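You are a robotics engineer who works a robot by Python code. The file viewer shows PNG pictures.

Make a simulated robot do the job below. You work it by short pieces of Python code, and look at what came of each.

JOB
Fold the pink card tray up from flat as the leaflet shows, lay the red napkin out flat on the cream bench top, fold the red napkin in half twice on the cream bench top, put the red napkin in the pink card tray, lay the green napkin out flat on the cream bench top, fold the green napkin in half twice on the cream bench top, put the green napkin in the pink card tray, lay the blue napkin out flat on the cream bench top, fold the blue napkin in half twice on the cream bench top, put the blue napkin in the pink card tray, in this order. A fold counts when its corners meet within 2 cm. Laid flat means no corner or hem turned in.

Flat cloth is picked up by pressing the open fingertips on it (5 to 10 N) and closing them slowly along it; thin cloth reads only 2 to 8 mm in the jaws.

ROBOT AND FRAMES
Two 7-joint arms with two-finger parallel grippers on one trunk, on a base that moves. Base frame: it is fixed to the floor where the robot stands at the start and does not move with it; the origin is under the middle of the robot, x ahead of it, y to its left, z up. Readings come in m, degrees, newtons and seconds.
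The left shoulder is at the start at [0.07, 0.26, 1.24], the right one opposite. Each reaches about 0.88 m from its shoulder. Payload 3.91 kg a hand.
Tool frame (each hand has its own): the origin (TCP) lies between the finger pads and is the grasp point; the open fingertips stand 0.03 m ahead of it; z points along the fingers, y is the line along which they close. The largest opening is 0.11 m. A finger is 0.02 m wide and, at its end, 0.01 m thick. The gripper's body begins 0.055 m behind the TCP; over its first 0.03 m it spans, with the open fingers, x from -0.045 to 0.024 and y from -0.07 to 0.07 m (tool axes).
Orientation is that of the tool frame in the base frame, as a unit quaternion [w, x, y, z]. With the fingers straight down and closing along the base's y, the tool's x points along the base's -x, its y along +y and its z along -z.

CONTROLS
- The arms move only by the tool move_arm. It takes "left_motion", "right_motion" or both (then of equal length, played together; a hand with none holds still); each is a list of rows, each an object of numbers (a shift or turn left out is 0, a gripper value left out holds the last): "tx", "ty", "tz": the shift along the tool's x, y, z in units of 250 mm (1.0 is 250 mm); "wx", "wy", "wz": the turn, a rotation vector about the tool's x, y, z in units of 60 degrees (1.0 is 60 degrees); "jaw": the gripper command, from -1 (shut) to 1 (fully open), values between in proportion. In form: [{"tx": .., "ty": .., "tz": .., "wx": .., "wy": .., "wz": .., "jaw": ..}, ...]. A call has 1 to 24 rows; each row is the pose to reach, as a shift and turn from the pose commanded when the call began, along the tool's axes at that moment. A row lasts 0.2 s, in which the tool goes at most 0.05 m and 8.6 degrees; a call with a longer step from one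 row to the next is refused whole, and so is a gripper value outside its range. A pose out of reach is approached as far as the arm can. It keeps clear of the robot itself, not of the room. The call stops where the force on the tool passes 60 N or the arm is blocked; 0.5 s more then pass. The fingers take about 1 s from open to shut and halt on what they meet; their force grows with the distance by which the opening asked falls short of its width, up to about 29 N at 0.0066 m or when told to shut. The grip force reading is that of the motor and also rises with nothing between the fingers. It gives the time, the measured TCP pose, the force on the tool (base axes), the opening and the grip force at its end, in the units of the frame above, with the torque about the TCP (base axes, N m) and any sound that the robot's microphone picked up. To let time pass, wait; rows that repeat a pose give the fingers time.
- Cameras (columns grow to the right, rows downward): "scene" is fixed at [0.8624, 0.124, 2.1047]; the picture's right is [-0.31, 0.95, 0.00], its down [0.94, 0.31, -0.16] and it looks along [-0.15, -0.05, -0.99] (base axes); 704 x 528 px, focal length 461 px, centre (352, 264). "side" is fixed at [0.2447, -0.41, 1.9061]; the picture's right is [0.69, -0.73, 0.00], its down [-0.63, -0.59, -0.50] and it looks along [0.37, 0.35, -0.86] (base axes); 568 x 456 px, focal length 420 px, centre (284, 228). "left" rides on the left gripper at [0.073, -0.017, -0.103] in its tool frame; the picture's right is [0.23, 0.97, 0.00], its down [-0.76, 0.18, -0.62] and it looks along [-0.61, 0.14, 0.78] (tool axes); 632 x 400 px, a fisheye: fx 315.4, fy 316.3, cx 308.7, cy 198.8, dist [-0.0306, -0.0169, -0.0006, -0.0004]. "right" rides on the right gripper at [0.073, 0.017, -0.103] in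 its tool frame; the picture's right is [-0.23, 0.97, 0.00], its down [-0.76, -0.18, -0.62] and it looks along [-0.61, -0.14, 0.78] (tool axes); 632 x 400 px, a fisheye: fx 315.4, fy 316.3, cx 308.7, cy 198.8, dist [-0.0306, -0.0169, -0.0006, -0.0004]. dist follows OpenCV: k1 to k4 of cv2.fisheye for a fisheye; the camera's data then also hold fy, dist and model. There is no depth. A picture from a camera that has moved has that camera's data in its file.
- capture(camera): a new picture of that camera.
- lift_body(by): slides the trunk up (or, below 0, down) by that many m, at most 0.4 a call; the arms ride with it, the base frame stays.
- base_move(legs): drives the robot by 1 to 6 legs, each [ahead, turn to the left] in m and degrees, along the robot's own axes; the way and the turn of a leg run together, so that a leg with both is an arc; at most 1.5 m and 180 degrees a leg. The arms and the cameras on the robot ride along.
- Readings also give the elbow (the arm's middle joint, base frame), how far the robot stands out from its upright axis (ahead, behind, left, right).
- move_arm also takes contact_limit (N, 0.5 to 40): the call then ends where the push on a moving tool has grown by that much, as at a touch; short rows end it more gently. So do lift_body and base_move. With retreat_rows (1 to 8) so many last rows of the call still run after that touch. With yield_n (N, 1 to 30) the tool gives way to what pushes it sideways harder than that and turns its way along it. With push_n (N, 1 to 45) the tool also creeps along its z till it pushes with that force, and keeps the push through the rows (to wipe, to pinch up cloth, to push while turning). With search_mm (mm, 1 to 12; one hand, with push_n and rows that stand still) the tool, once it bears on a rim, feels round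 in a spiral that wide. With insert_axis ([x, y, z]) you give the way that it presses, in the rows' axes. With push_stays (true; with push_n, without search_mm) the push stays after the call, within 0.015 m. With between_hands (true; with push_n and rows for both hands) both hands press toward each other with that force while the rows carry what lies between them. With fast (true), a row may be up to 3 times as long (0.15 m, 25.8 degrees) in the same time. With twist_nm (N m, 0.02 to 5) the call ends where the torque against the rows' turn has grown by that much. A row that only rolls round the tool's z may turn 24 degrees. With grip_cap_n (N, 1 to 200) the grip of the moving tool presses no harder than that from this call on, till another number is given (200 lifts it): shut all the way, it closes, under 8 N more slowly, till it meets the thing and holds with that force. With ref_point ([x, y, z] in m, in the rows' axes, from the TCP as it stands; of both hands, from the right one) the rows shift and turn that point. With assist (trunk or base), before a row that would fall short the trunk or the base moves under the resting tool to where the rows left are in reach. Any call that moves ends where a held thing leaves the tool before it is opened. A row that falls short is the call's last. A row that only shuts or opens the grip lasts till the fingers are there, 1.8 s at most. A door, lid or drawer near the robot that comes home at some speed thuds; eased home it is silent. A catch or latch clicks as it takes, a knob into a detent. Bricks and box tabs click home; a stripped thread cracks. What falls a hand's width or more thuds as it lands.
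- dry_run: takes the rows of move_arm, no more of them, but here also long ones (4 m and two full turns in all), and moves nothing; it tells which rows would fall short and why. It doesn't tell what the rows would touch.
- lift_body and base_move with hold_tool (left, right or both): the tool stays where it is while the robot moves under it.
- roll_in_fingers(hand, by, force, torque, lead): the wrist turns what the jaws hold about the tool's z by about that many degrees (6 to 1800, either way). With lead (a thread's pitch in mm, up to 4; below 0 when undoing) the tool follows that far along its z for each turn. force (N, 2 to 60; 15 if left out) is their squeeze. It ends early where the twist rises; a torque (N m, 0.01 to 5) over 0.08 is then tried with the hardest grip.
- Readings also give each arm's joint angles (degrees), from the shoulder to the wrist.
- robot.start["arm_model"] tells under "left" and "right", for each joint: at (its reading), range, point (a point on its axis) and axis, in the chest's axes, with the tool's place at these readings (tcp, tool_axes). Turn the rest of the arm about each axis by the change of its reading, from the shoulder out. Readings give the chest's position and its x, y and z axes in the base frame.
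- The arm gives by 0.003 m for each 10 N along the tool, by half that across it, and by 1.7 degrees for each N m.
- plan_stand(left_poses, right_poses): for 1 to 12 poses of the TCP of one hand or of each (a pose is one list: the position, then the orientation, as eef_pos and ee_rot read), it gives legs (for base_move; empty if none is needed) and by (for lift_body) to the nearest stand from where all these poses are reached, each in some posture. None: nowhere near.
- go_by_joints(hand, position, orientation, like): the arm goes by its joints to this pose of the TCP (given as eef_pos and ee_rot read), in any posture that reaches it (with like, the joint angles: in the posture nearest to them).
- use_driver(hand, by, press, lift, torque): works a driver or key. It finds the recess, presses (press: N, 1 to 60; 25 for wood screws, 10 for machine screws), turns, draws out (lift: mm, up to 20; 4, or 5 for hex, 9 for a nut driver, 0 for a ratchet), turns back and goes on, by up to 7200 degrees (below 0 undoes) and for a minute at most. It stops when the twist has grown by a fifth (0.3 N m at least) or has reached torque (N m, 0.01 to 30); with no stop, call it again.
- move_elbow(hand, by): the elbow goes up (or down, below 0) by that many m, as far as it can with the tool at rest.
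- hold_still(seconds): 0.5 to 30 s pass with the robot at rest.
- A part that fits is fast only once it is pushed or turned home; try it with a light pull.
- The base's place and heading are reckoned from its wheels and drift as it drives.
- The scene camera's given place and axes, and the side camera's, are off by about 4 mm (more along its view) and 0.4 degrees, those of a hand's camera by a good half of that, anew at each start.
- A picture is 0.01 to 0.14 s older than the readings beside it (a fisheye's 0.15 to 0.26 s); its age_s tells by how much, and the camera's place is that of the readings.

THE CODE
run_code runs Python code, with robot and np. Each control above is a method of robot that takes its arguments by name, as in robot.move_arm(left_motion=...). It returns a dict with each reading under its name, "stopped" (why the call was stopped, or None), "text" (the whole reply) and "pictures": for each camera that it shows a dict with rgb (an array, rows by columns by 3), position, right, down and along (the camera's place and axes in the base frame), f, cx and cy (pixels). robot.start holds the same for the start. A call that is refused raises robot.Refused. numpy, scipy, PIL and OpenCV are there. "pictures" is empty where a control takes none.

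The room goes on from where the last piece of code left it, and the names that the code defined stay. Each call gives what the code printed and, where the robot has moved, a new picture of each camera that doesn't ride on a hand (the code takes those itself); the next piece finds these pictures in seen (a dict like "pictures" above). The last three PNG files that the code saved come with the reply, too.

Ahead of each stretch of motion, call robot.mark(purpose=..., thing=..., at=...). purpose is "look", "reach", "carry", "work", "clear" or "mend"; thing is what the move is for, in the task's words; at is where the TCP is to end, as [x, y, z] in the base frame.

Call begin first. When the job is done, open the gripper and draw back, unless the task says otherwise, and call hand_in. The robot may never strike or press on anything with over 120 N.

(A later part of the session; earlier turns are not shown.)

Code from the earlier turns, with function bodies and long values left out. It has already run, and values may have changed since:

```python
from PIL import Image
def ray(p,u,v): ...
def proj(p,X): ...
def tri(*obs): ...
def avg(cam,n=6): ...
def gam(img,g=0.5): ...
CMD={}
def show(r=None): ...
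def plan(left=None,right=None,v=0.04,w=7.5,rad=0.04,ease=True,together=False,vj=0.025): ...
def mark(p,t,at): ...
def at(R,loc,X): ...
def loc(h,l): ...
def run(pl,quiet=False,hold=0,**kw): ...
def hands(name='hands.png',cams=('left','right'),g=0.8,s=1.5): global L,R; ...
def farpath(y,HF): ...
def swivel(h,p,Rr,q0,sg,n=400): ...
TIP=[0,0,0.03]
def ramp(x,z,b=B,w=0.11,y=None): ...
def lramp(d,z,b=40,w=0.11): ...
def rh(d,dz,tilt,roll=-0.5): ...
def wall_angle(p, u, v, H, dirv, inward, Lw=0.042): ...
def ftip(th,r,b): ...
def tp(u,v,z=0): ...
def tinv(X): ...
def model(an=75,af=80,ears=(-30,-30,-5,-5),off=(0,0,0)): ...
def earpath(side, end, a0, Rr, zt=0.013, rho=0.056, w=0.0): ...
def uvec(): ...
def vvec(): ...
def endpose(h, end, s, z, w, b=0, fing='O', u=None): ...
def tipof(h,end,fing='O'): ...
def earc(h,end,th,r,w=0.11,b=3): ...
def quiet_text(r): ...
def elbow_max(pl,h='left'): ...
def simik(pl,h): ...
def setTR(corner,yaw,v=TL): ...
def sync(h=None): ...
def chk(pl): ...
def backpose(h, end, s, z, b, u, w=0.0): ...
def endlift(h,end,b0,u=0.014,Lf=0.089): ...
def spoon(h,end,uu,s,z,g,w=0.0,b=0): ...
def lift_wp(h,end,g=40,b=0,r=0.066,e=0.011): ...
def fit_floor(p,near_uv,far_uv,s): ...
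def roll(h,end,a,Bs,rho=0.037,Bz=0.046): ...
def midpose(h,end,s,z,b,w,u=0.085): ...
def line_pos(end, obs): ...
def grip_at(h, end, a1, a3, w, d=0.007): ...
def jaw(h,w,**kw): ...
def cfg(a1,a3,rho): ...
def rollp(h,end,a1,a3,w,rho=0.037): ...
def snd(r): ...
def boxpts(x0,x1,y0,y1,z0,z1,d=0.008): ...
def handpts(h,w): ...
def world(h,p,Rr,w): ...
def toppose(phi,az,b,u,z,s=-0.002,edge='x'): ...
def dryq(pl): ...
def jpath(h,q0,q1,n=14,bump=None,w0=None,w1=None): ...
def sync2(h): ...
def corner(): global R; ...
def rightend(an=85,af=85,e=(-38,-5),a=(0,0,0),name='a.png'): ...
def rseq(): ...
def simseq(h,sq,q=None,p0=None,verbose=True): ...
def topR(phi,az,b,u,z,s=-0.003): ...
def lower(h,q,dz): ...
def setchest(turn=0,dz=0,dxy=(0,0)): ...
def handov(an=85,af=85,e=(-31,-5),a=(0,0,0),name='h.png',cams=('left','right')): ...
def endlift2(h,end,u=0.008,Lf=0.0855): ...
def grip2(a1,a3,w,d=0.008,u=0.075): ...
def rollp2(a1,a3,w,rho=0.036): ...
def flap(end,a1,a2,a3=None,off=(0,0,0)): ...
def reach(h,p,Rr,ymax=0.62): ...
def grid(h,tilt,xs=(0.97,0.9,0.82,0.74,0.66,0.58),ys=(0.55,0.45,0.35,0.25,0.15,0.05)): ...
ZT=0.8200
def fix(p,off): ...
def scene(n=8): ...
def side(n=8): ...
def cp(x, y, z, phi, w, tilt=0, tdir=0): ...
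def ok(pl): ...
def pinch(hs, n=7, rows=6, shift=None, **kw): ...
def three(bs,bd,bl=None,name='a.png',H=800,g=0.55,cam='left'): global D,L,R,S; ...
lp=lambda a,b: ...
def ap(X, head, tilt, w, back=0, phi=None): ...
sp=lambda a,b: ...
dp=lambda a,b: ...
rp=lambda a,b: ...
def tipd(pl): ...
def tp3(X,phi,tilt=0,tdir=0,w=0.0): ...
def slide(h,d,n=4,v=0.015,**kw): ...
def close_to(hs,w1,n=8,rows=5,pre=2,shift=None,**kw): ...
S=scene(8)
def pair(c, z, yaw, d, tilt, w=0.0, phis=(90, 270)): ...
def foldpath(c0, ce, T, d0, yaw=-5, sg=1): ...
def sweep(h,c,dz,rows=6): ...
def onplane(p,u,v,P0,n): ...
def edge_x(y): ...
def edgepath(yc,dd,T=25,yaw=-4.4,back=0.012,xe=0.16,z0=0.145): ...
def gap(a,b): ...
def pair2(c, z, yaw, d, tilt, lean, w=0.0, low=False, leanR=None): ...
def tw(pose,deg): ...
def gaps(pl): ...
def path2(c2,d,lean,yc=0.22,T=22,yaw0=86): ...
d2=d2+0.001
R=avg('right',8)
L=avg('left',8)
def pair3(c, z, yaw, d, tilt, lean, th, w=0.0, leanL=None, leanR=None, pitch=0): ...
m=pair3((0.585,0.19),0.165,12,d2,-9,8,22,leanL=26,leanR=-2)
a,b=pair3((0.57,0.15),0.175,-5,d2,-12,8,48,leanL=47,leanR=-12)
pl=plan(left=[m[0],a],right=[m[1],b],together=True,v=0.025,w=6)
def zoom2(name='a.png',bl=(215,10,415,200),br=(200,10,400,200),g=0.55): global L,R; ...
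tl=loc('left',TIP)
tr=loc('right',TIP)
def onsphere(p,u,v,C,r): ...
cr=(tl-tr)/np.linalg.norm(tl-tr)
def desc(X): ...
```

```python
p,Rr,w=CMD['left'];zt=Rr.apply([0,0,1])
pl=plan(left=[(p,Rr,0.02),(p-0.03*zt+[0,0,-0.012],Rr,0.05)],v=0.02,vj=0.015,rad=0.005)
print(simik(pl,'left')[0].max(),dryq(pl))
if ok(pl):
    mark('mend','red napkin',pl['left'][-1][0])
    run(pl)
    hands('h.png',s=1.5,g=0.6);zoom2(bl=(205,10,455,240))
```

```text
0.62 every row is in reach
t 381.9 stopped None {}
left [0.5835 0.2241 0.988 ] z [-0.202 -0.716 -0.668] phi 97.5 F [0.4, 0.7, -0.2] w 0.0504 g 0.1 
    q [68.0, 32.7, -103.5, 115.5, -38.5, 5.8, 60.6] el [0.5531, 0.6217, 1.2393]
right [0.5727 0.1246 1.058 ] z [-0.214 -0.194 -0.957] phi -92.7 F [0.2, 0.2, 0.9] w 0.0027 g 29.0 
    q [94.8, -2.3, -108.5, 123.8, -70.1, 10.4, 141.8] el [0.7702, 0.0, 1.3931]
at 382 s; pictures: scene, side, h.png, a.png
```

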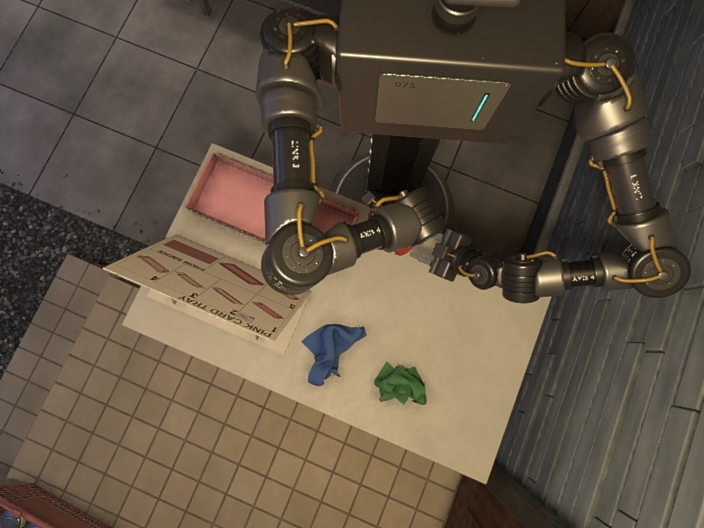

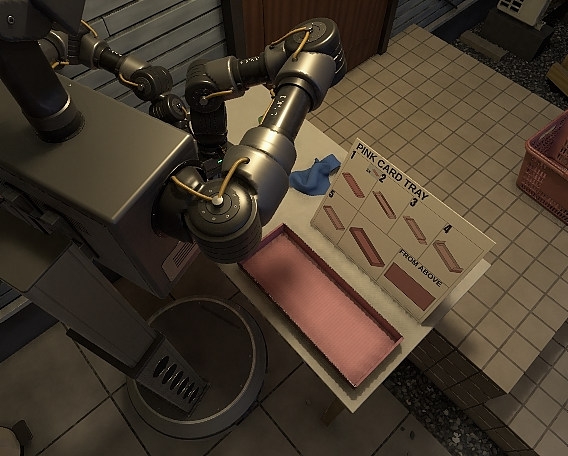

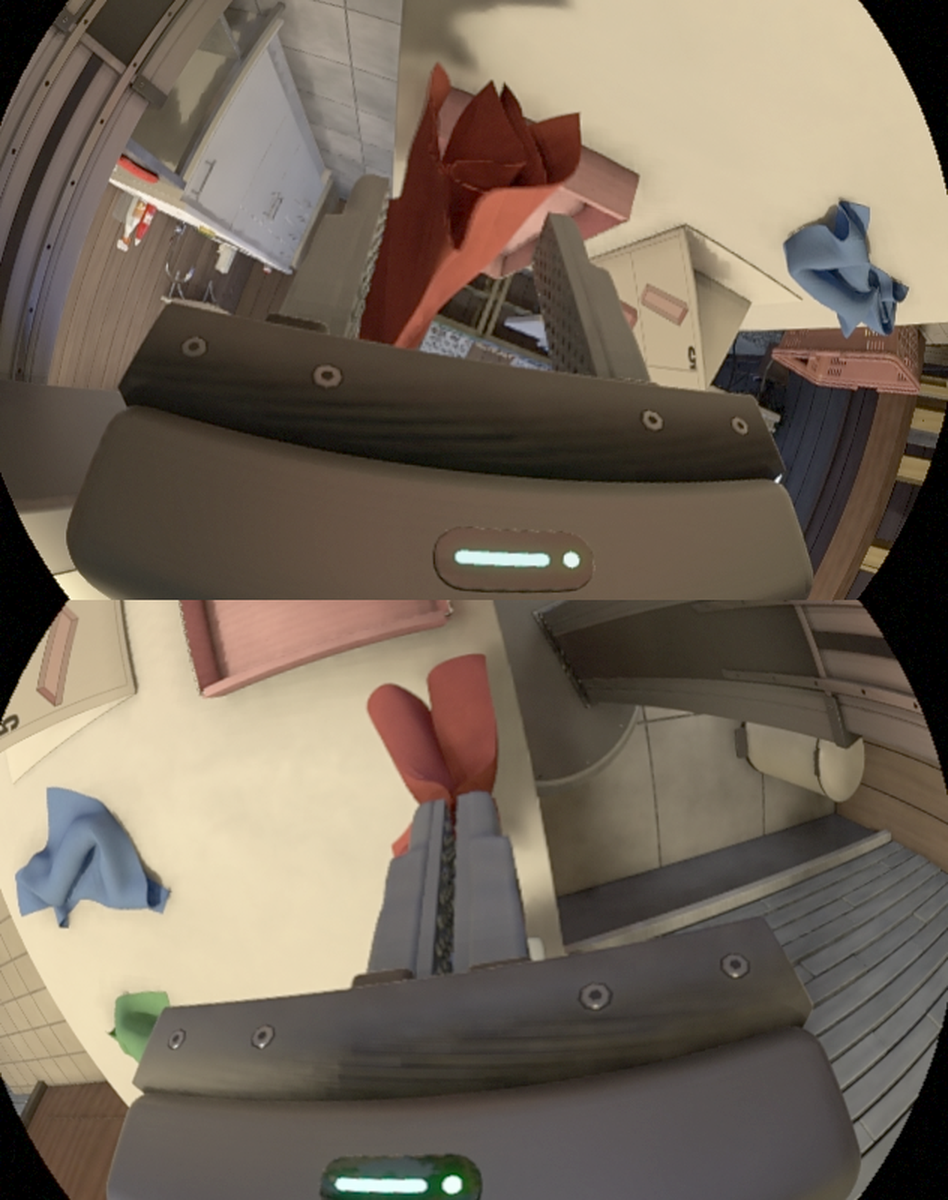

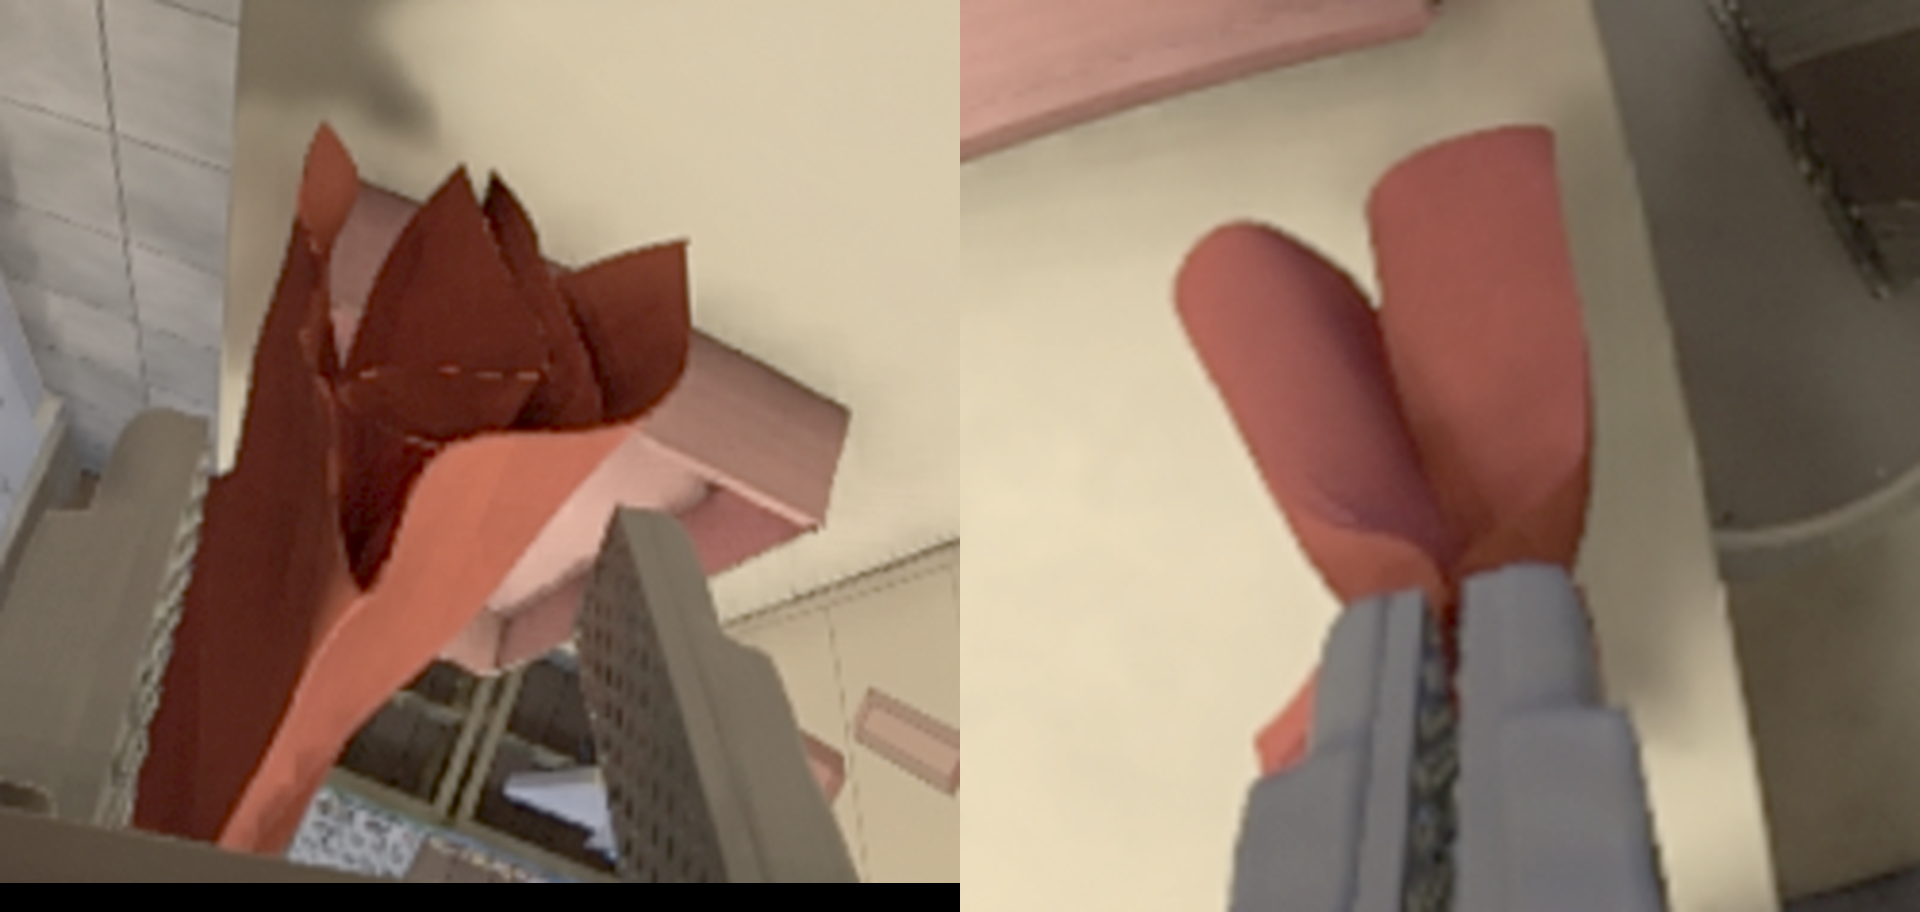

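```python
tl=loc('left',TIP);tr=loc('right',TIP);print(tl,tr,L['position'])
for nm,(u_,v_) in dict(outN=(289.5,41.5),outF=(384.2,72.5),in1=(325.5,52.5),in2=(333,54.5)).items():
    Xs,q=onsphere(L,u_,v_,tr,0.159);print(nm,np.round(Xs[1]-[0,0,ZT],3),proj(R,Xs[1]).round(0),proj(S,Xs[1]).round(0))
three((370,215,440,285),None,None,'b.png',900)
```

```text
[0.5774 0.2026 0.968 ] [0.5663 0.1188 1.0293] [0.5823 0.3496 1.0084]
outN [0.531 0.141 0.056] [325. 118.] [395. 227.]
outF [0.606 0.153 0.059] [257. 156.] [392. 254.]
in1 [0.56  0.136 0.051] [295. 122.] [390. 237.]
in2 [0.566 0.137 0.051] [290. 125.] [390. 239.]
x0 0
at 382 s; pictures: b.png
```

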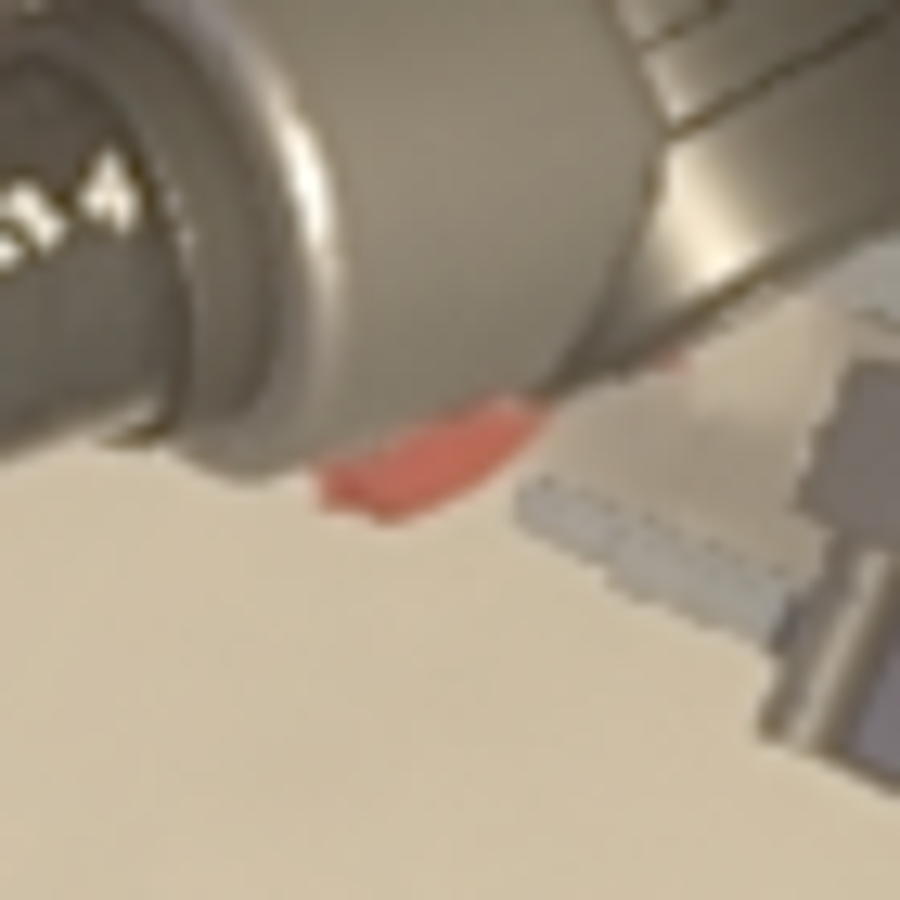

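```python
X,res=tri((L,384.2,72.5),(S,394.9,253.9));print(X,res)
sync()
sh=np.array([0.04,-0.04,0.08]);p,Rr,w=CMD['right']
Xg=X+sh+[-0.003,-0.012,0.008]
pre=ap(Xg,-100,58,0.04,0.04,phi=80)
pl=plan(left=[pre],right=[(p+sh,Rr,w)],together=True,v=0.022)
pl2=plan(left=[pre,ap(Xg,-100,58,0.04,0,phi=80)],right=[(p+sh,Rr,w)]*2,together=True)
print(gaps(pl2),simik(pl2,'left')[0],dryq(pl2))
if ok(pl):
    mark('mend','red napkin',pl['left'][-1][0])
    run(pl)
    hands('h.png',s=1.5,g=0.6)
    three((350,210,450,310),None,(200,40,460,300),'b.png',900)
```

```text
[0.6051 0.1613 0.8848] [0.0004, 0.0004]
0.073 [0.62 0.61 0.59 0.58 0.56 0.56] every row is in reach
t 384.6 stopped None {}
left [0.6524 0.1668 1.0088] z [-0.153 -0.833 -0.532] phi 79.8 F [-0.3, -0.2, -0.5] w 0.0405 g 0.0 
    q [67.3, 25.7, -100.1, 104.1, -30.9, 13.8, 48.7] el [0.5749, 0.5844, 1.2289]
right [0.6127 0.0828 1.1387] z [-0.214 -0.194 -0.957] phi -92.7 F [0.6, 0.2, -0.4] w 0.0027 g 29.1 
    q [106.0, 8.5, -103.0, 130.1, -71.2, 22.1, 138.1] el [0.771, -0.0679, 1.4651]
x0 0 x0 900
at 386 s; pictures: scene, side, h.png, b.png
```

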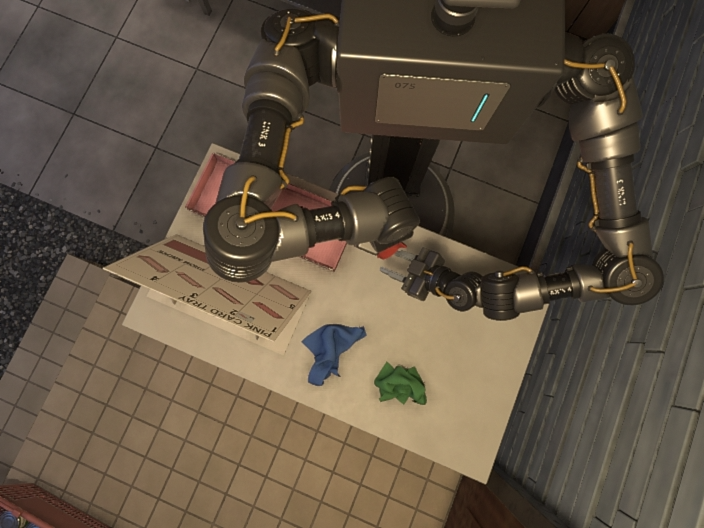

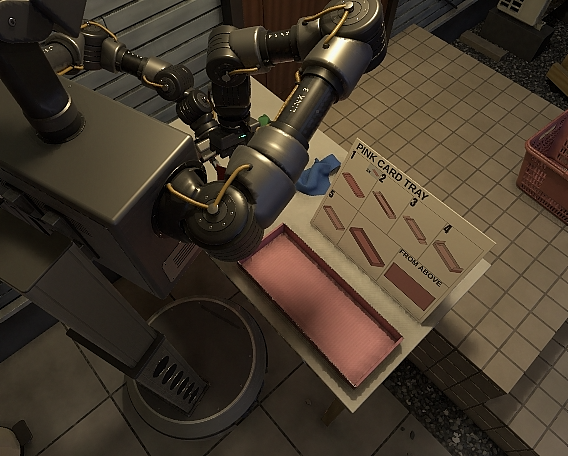

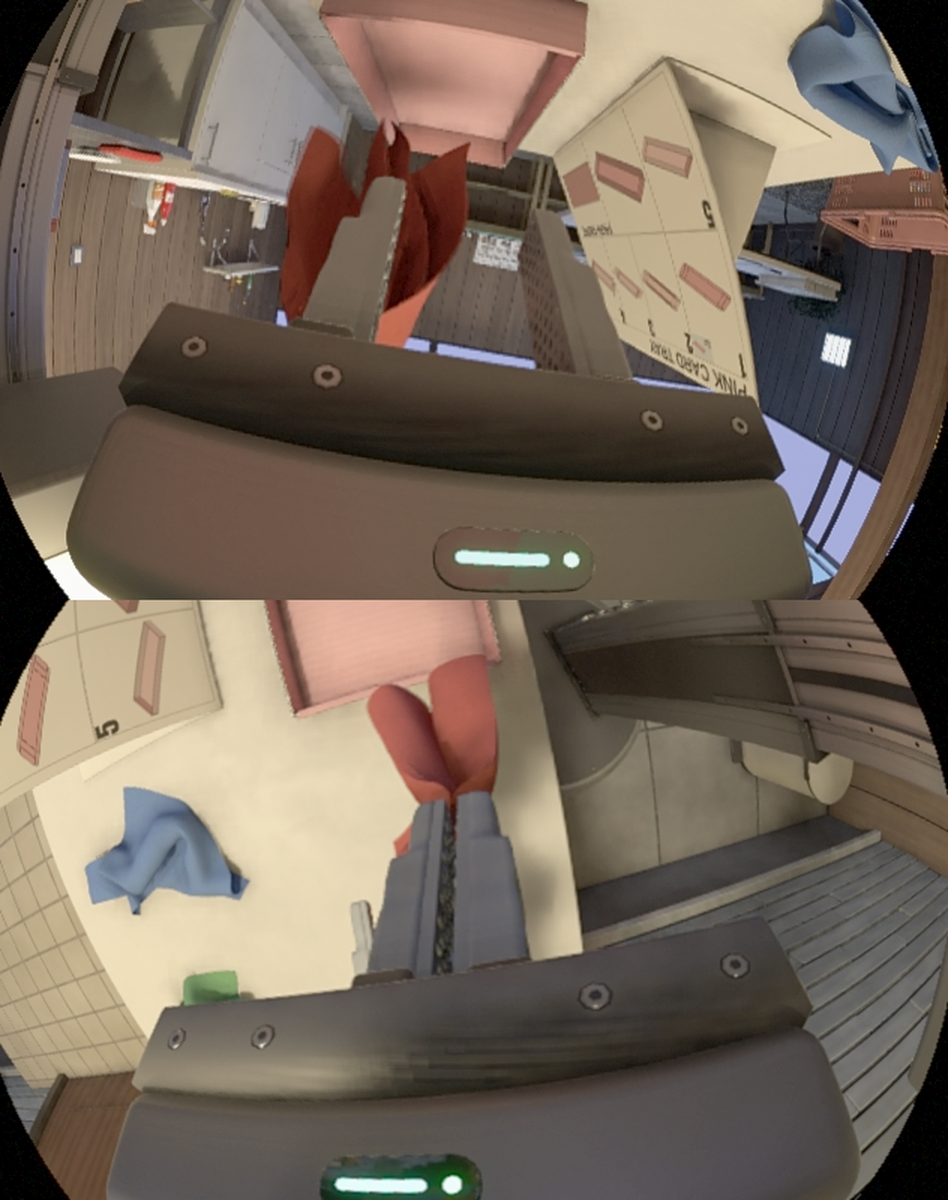

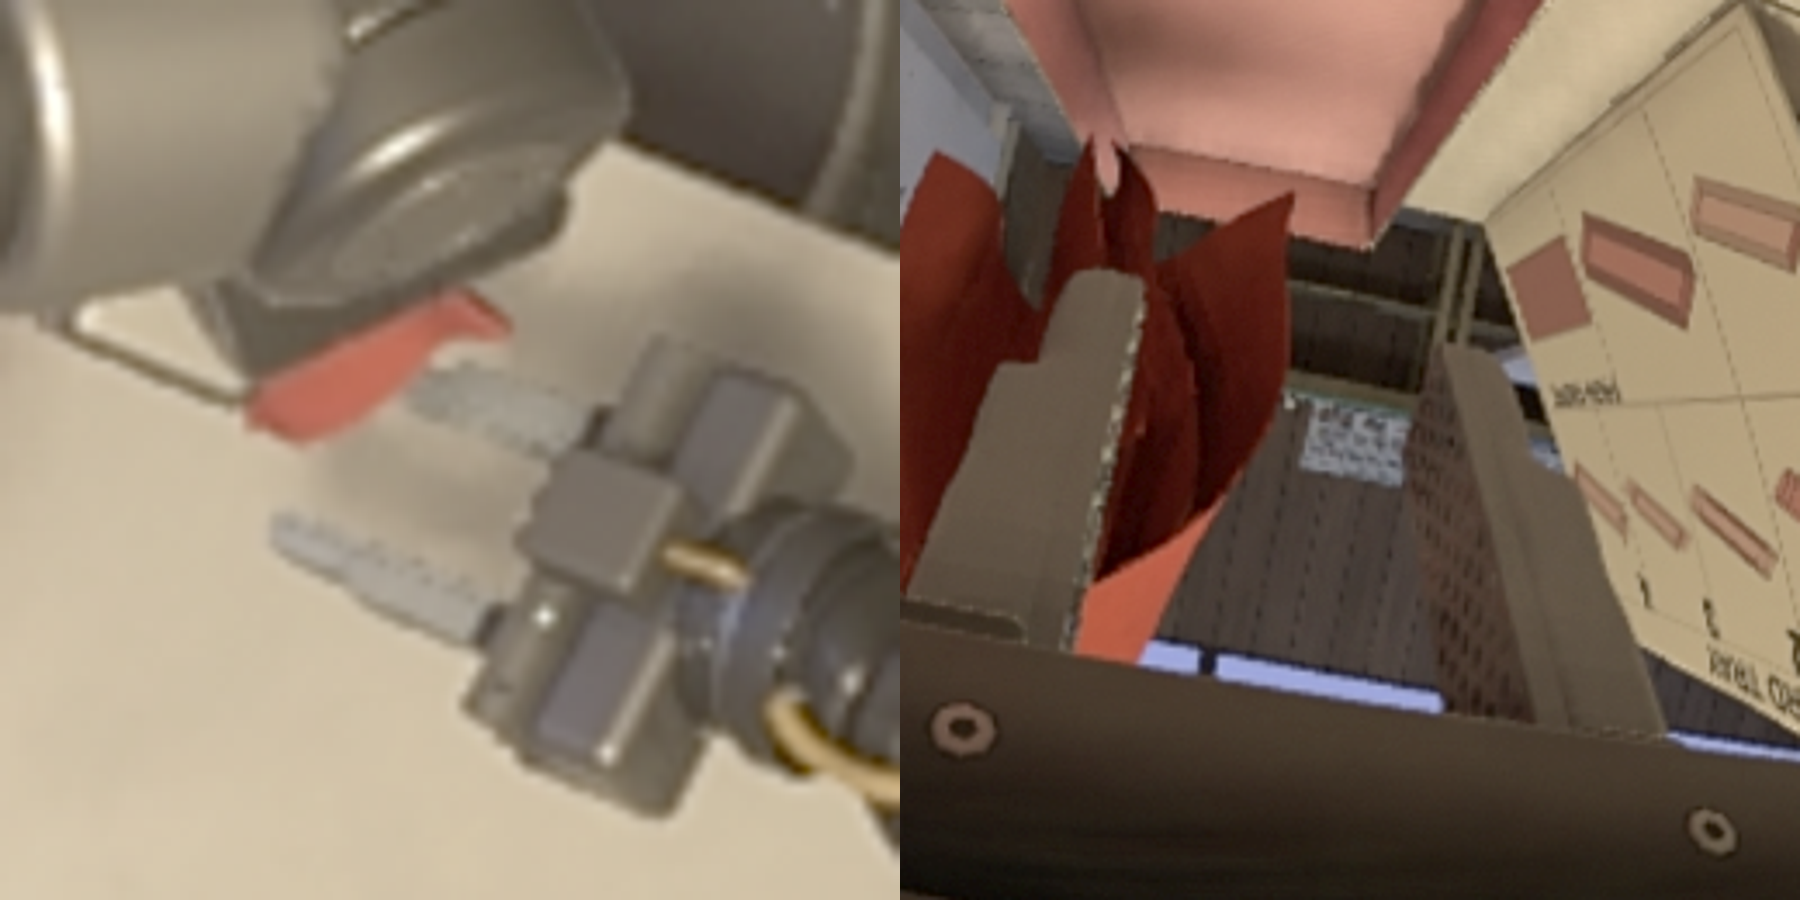

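```python
X,res=tri((L,313.6,94.9),(S,377.2,256.9));sync('left');p,Rr,w=CMD['left'];print(X,res,Rr.inv().apply(X-p))
tgt=at(Rr,[0.006,0.001,0.017],X)
pl=plan(left=[(tgt,Rr,0.036)],v=0.015)
if ok(pl):
    mark('mend','red napkin',tgt)
    run(pl,quiet=True);L0=avg('left',2)
    jaw('left',0);show()
    L=avg('left',2)
    Image.fromarray(np.hstack([gam(L0['rgb'],0.6)[60:260,200:440],gam(L['rgb'],0.6)[60:260,200:440]])).resize((1920,800),Image.LANCZOS).save('a.png')
```

```text
[0.6435 0.1185 0.963 ] [0.0019, 0.0019] [0.0126 0.     0.0659]
t 389.6 stopped None {}
left [0.6457 0.1315 0.9784] z [-0.154 -0.834 -0.531] phi 80.0 F [-0.3, 0.2, -1.2] w 0.0018 g 11.5 
    q [63.2, 20.5, -100.8, 100.0, -29.6, 10.8, 46.8] el [0.5806, 0.5504, 1.2001]
right [0.6128 0.0828 1.1387] z [-0.214 -0.194 -0.957] phi -92.7 F [-0.9, 0.5, -0.5] w 0.0027 g 28.6 
    q [106.0, 8.5, -103.1, 130.0, -71.2, 22.1, 138.1] el [0.7747, -0.0726, 1.4686]
at 390 s; pictures: scene, side, a.png
```

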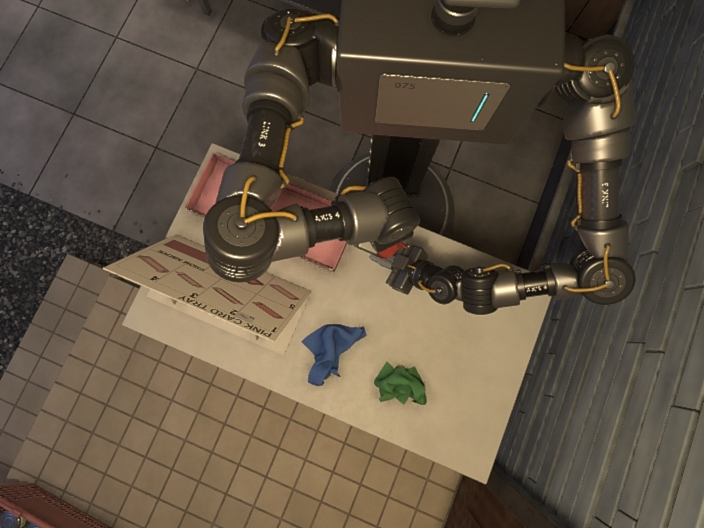

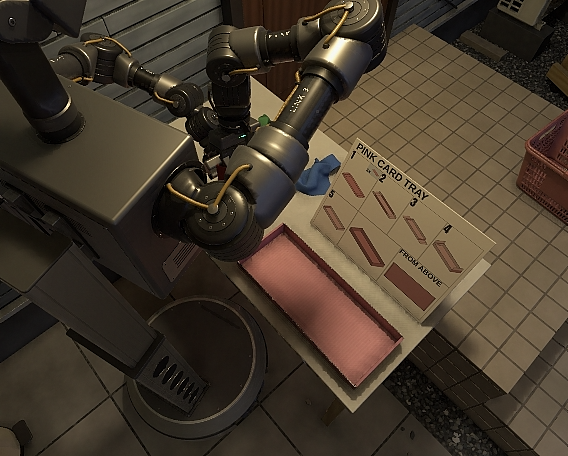

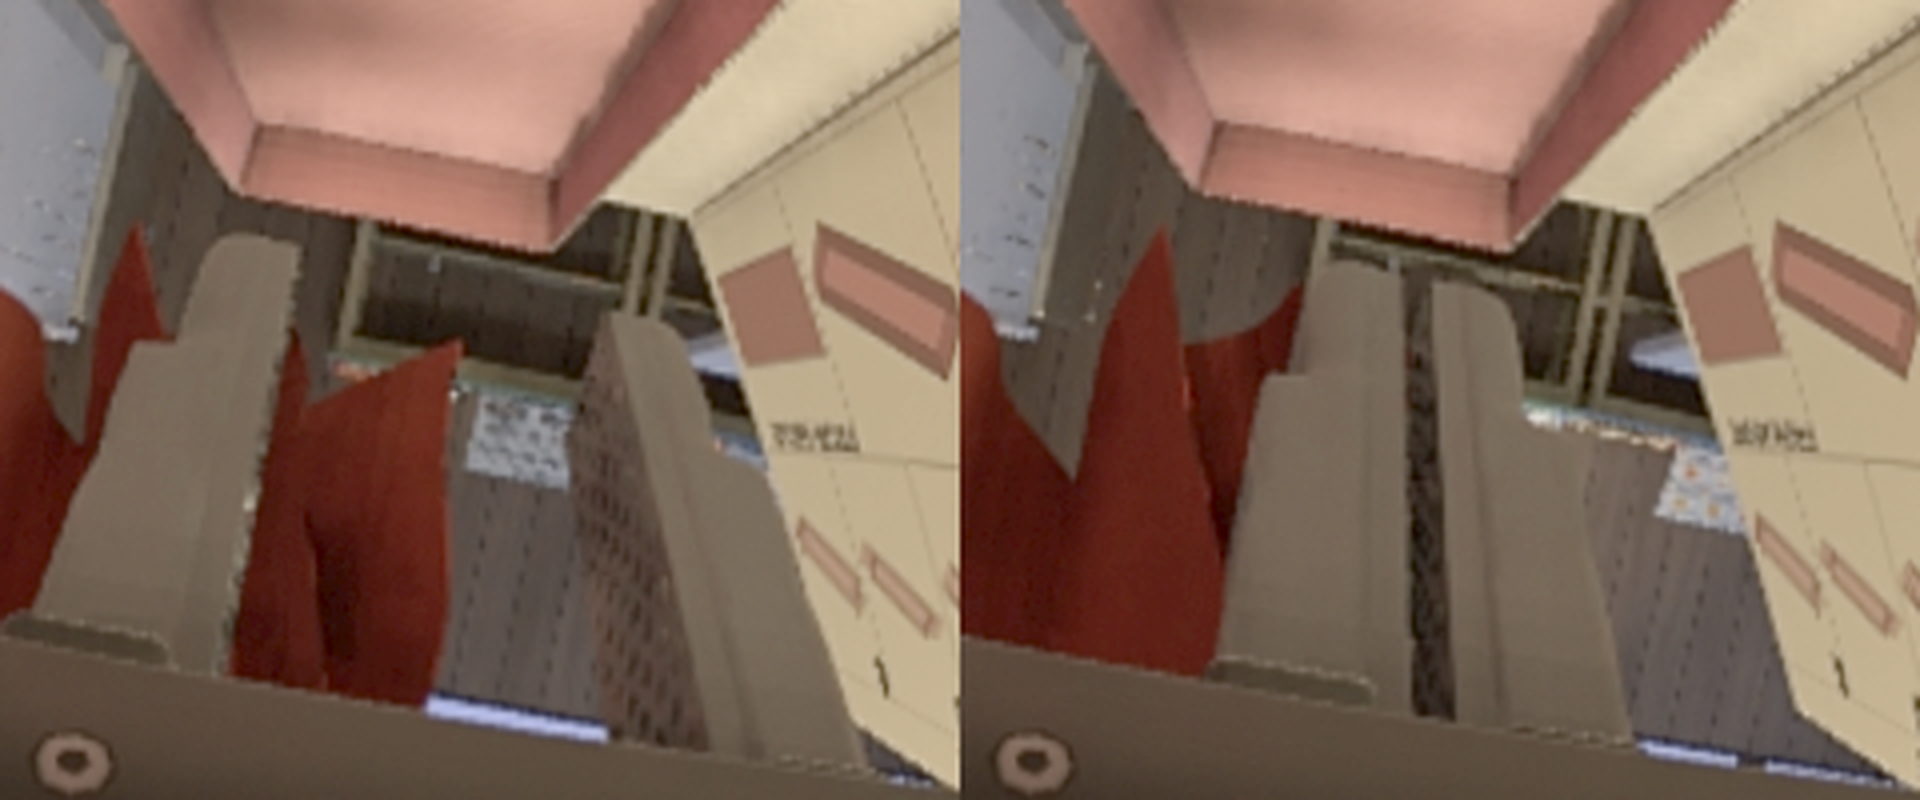

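```python
sync()
p,Rr,w=CMD['right']
l1=ap([0.66,0.18,ZT+0.22],-95,42,0.0,0,phi=85);l2=ap([0.66,0.215,ZT+0.30],-92,24,0.0,0,phi=88)
r1=tp3([0.606,0.072,ZT+0.295],268,0,0,0.0);r2=tp3([0.61,0.07,ZT+0.30],268,10,90,0.0)
pl=plan(left=[l1,l2],right=[r1,r2],together=True,v=0.03)
print(gaps(pl),tipd(pl),simik(pl,'left')[0].max())
l3=ap([0.655,0.27,ZT+0.385],-90,10,0.0,0,phi=90)
r3=tp3([0.61,0.07,ZT+0.305],268,10,90,0.03);r4=ap([0.61,0.06,ZT+0.24],75,40,0.036,0,phi=255)
if gaps(pl)>0.015 and max(tipd(pl))<0.165 and ok(pl):
    mark('mend','red napkin',pl['left'][-1][0])
    run(pl,quiet=True)
    pl=plan(left=[l2,l3],right=[r3,r4],together=True,v=0.03,vj=0.015,rad=0.005)
    print(gaps(pl),simik(pl,'left')[0].max())
    if ok(pl):
        run(pl)
        hands('h.png',s=1.5,g=0.6)
        three((370,210,500,330),(140,60,280,220),None,'b.png',900)
```

```text
0.094 [0.148, 0.14, 0.137, 0.137, 0.138, 0.141, 0.145, 0.15, 0.153] 0.59
NOT OK right hand would fall short: row 6, 7, 8, 9 (row 6: joint 4 at its end (1 is at the shoulder); short by 0.003 m and 4.0 degrees; the last pose is in reach with the trunk moved by -0.15 m; with assist the robot looks for a place from which the rows are in reach) 0.59
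at 390 s; pictures: scene, side
```

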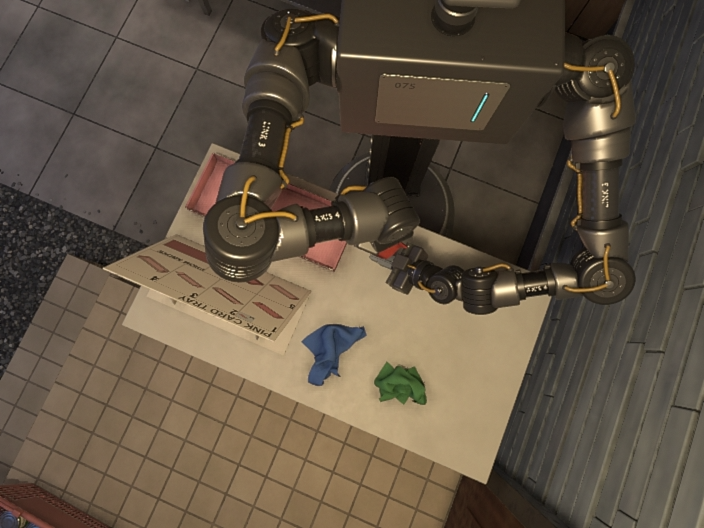

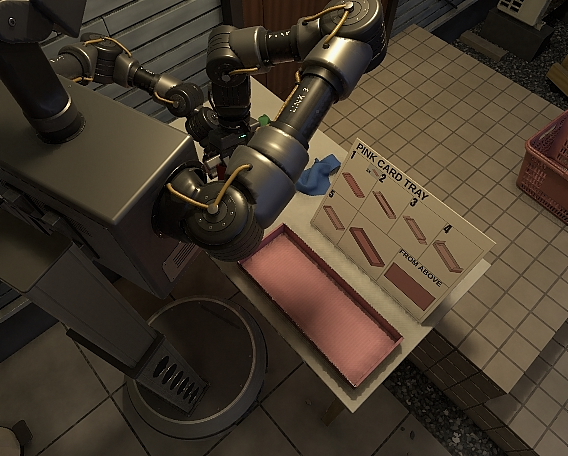

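```python
l1=ap([0.675,0.20,ZT+0.22],-95,42,0.0,0,phi=85);l2=ap([0.68,0.25,ZT+0.31],-92,22,0.0,0,phi=88)
r1=tp3([0.635,0.10,ZT+0.28],268,6,200,0.0);r2=tp3([0.655,0.12,ZT+0.255],268,10,100,0.0)
pl=plan(left=[l1,l2],right=[r1,r2],together=True,v=0.03)
print(gaps(pl),tipd(pl),simik(pl,'left')[0].max())
l3=ap([0.68,0.285,ZT+0.385],-90,8,0.0,0,phi=90)
r3=tp3([0.655,0.12,ZT+0.258],268,10,100,0.03);r4=ap([0.65,0.10,ZT+0.20],75,40,0.036,0,phi=255)
if gaps(pl)>0.015 and max(tipd(pl))<0.165 and ok(pl):
    mark('mend','red napkin',pl['left'][-1][0])
    run(pl,quiet=True)
    pl=plan(left=[l2,l3],right=[r3,r4],together=True,v=0.03,vj=0.015,rad=0.005)
    print(gaps(pl),simik(pl,'left')[0].max())
    if ok(pl):
        run(pl)
        hands('h.png',s=1.5,g=0.6)
        three((370,210,500,330),(140,60,280,220),None,'b.png',900)
```

```text
0.079 [0.147, 0.135, 0.127, 0.122, 0.119, 0.117, 0.119, 0.127, 0.137, 0.143] 0.6
0.097 0.58
t 395.4 stopped None {}
left [0.6793 0.2888 1.2331] z [ 0.006 -0.138 -0.99 ] phi 89.9 F [-0.1, 0.2, -1.2] w 0.0019 g 12.2 
    q [116.0, 19.7, -98.3, 119.8, -69.7, 21.3, 90.1] el [0.5904, 0.5475, 1.5262]
right [0.6453 0.0831 1.0433] z [ 0.165  0.624 -0.764] phi -104.9 F [-0.9, -0.9, -1.1] w 0.0359 g 0.2 
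    q [67.4, 43.6, -97.8, 143.4, -43.3, -46.1, 99.8] el [0.7338, -0.2999, 1.2531]
x0 0 x0 975
at 398 s; pictures: scene, side, h.png, b.png
```

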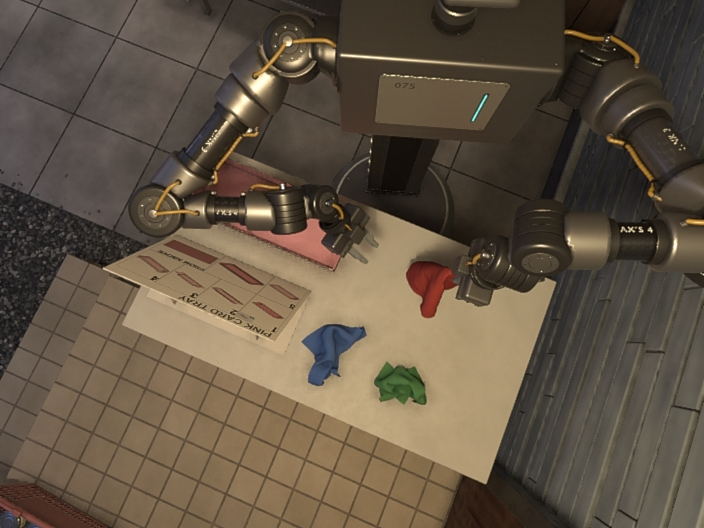

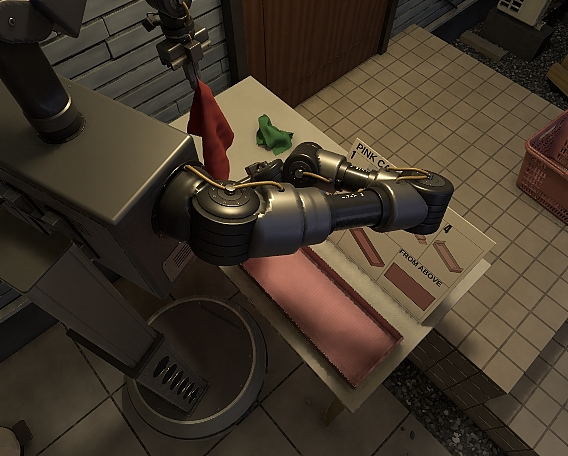

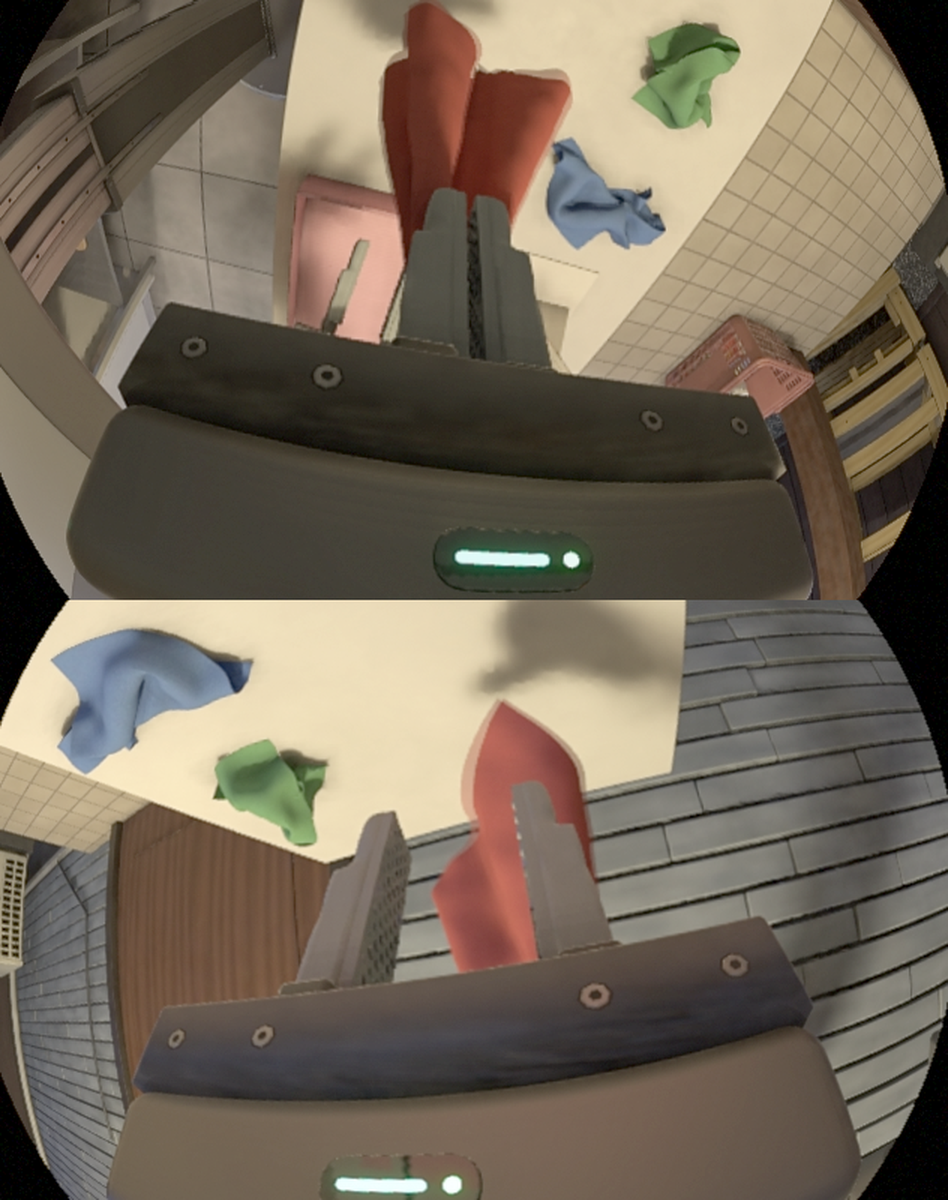

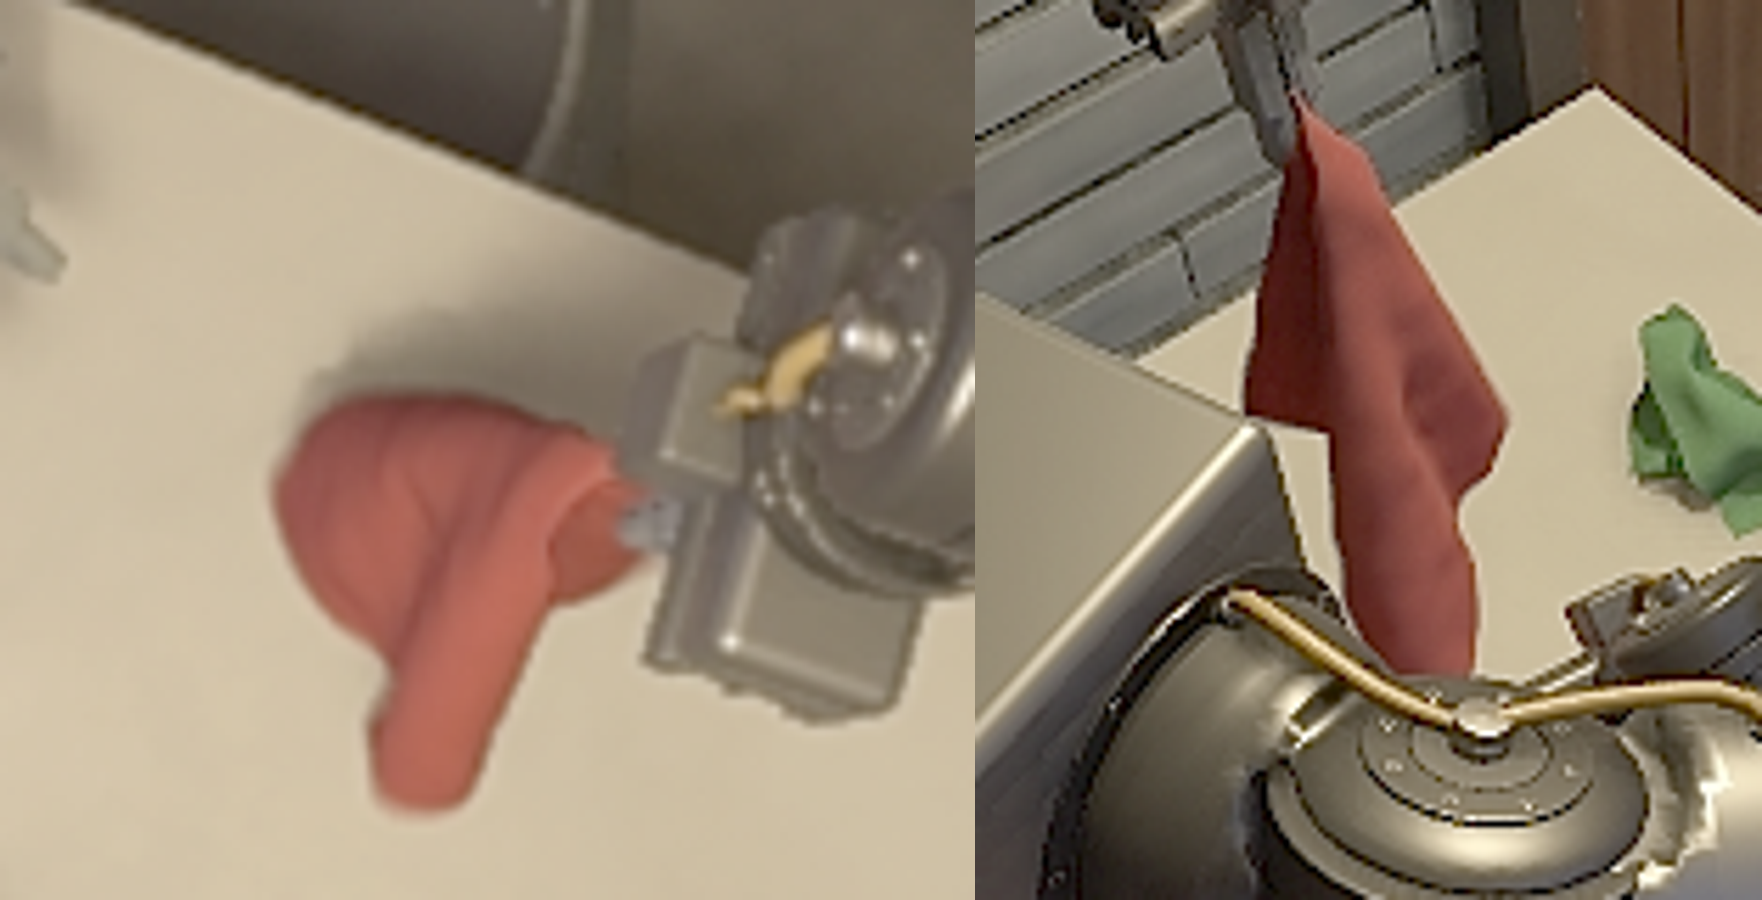

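```python
zoom2('a.png',bl=(230,0,400,170),br=(260,50,430,260),g=0.6)
three((390,240,480,330),(170,70,260,200),None,'b.png',1000)
```

```text
x0 0 x0 1000
at 398 s; pictures: a.png, b.png
```

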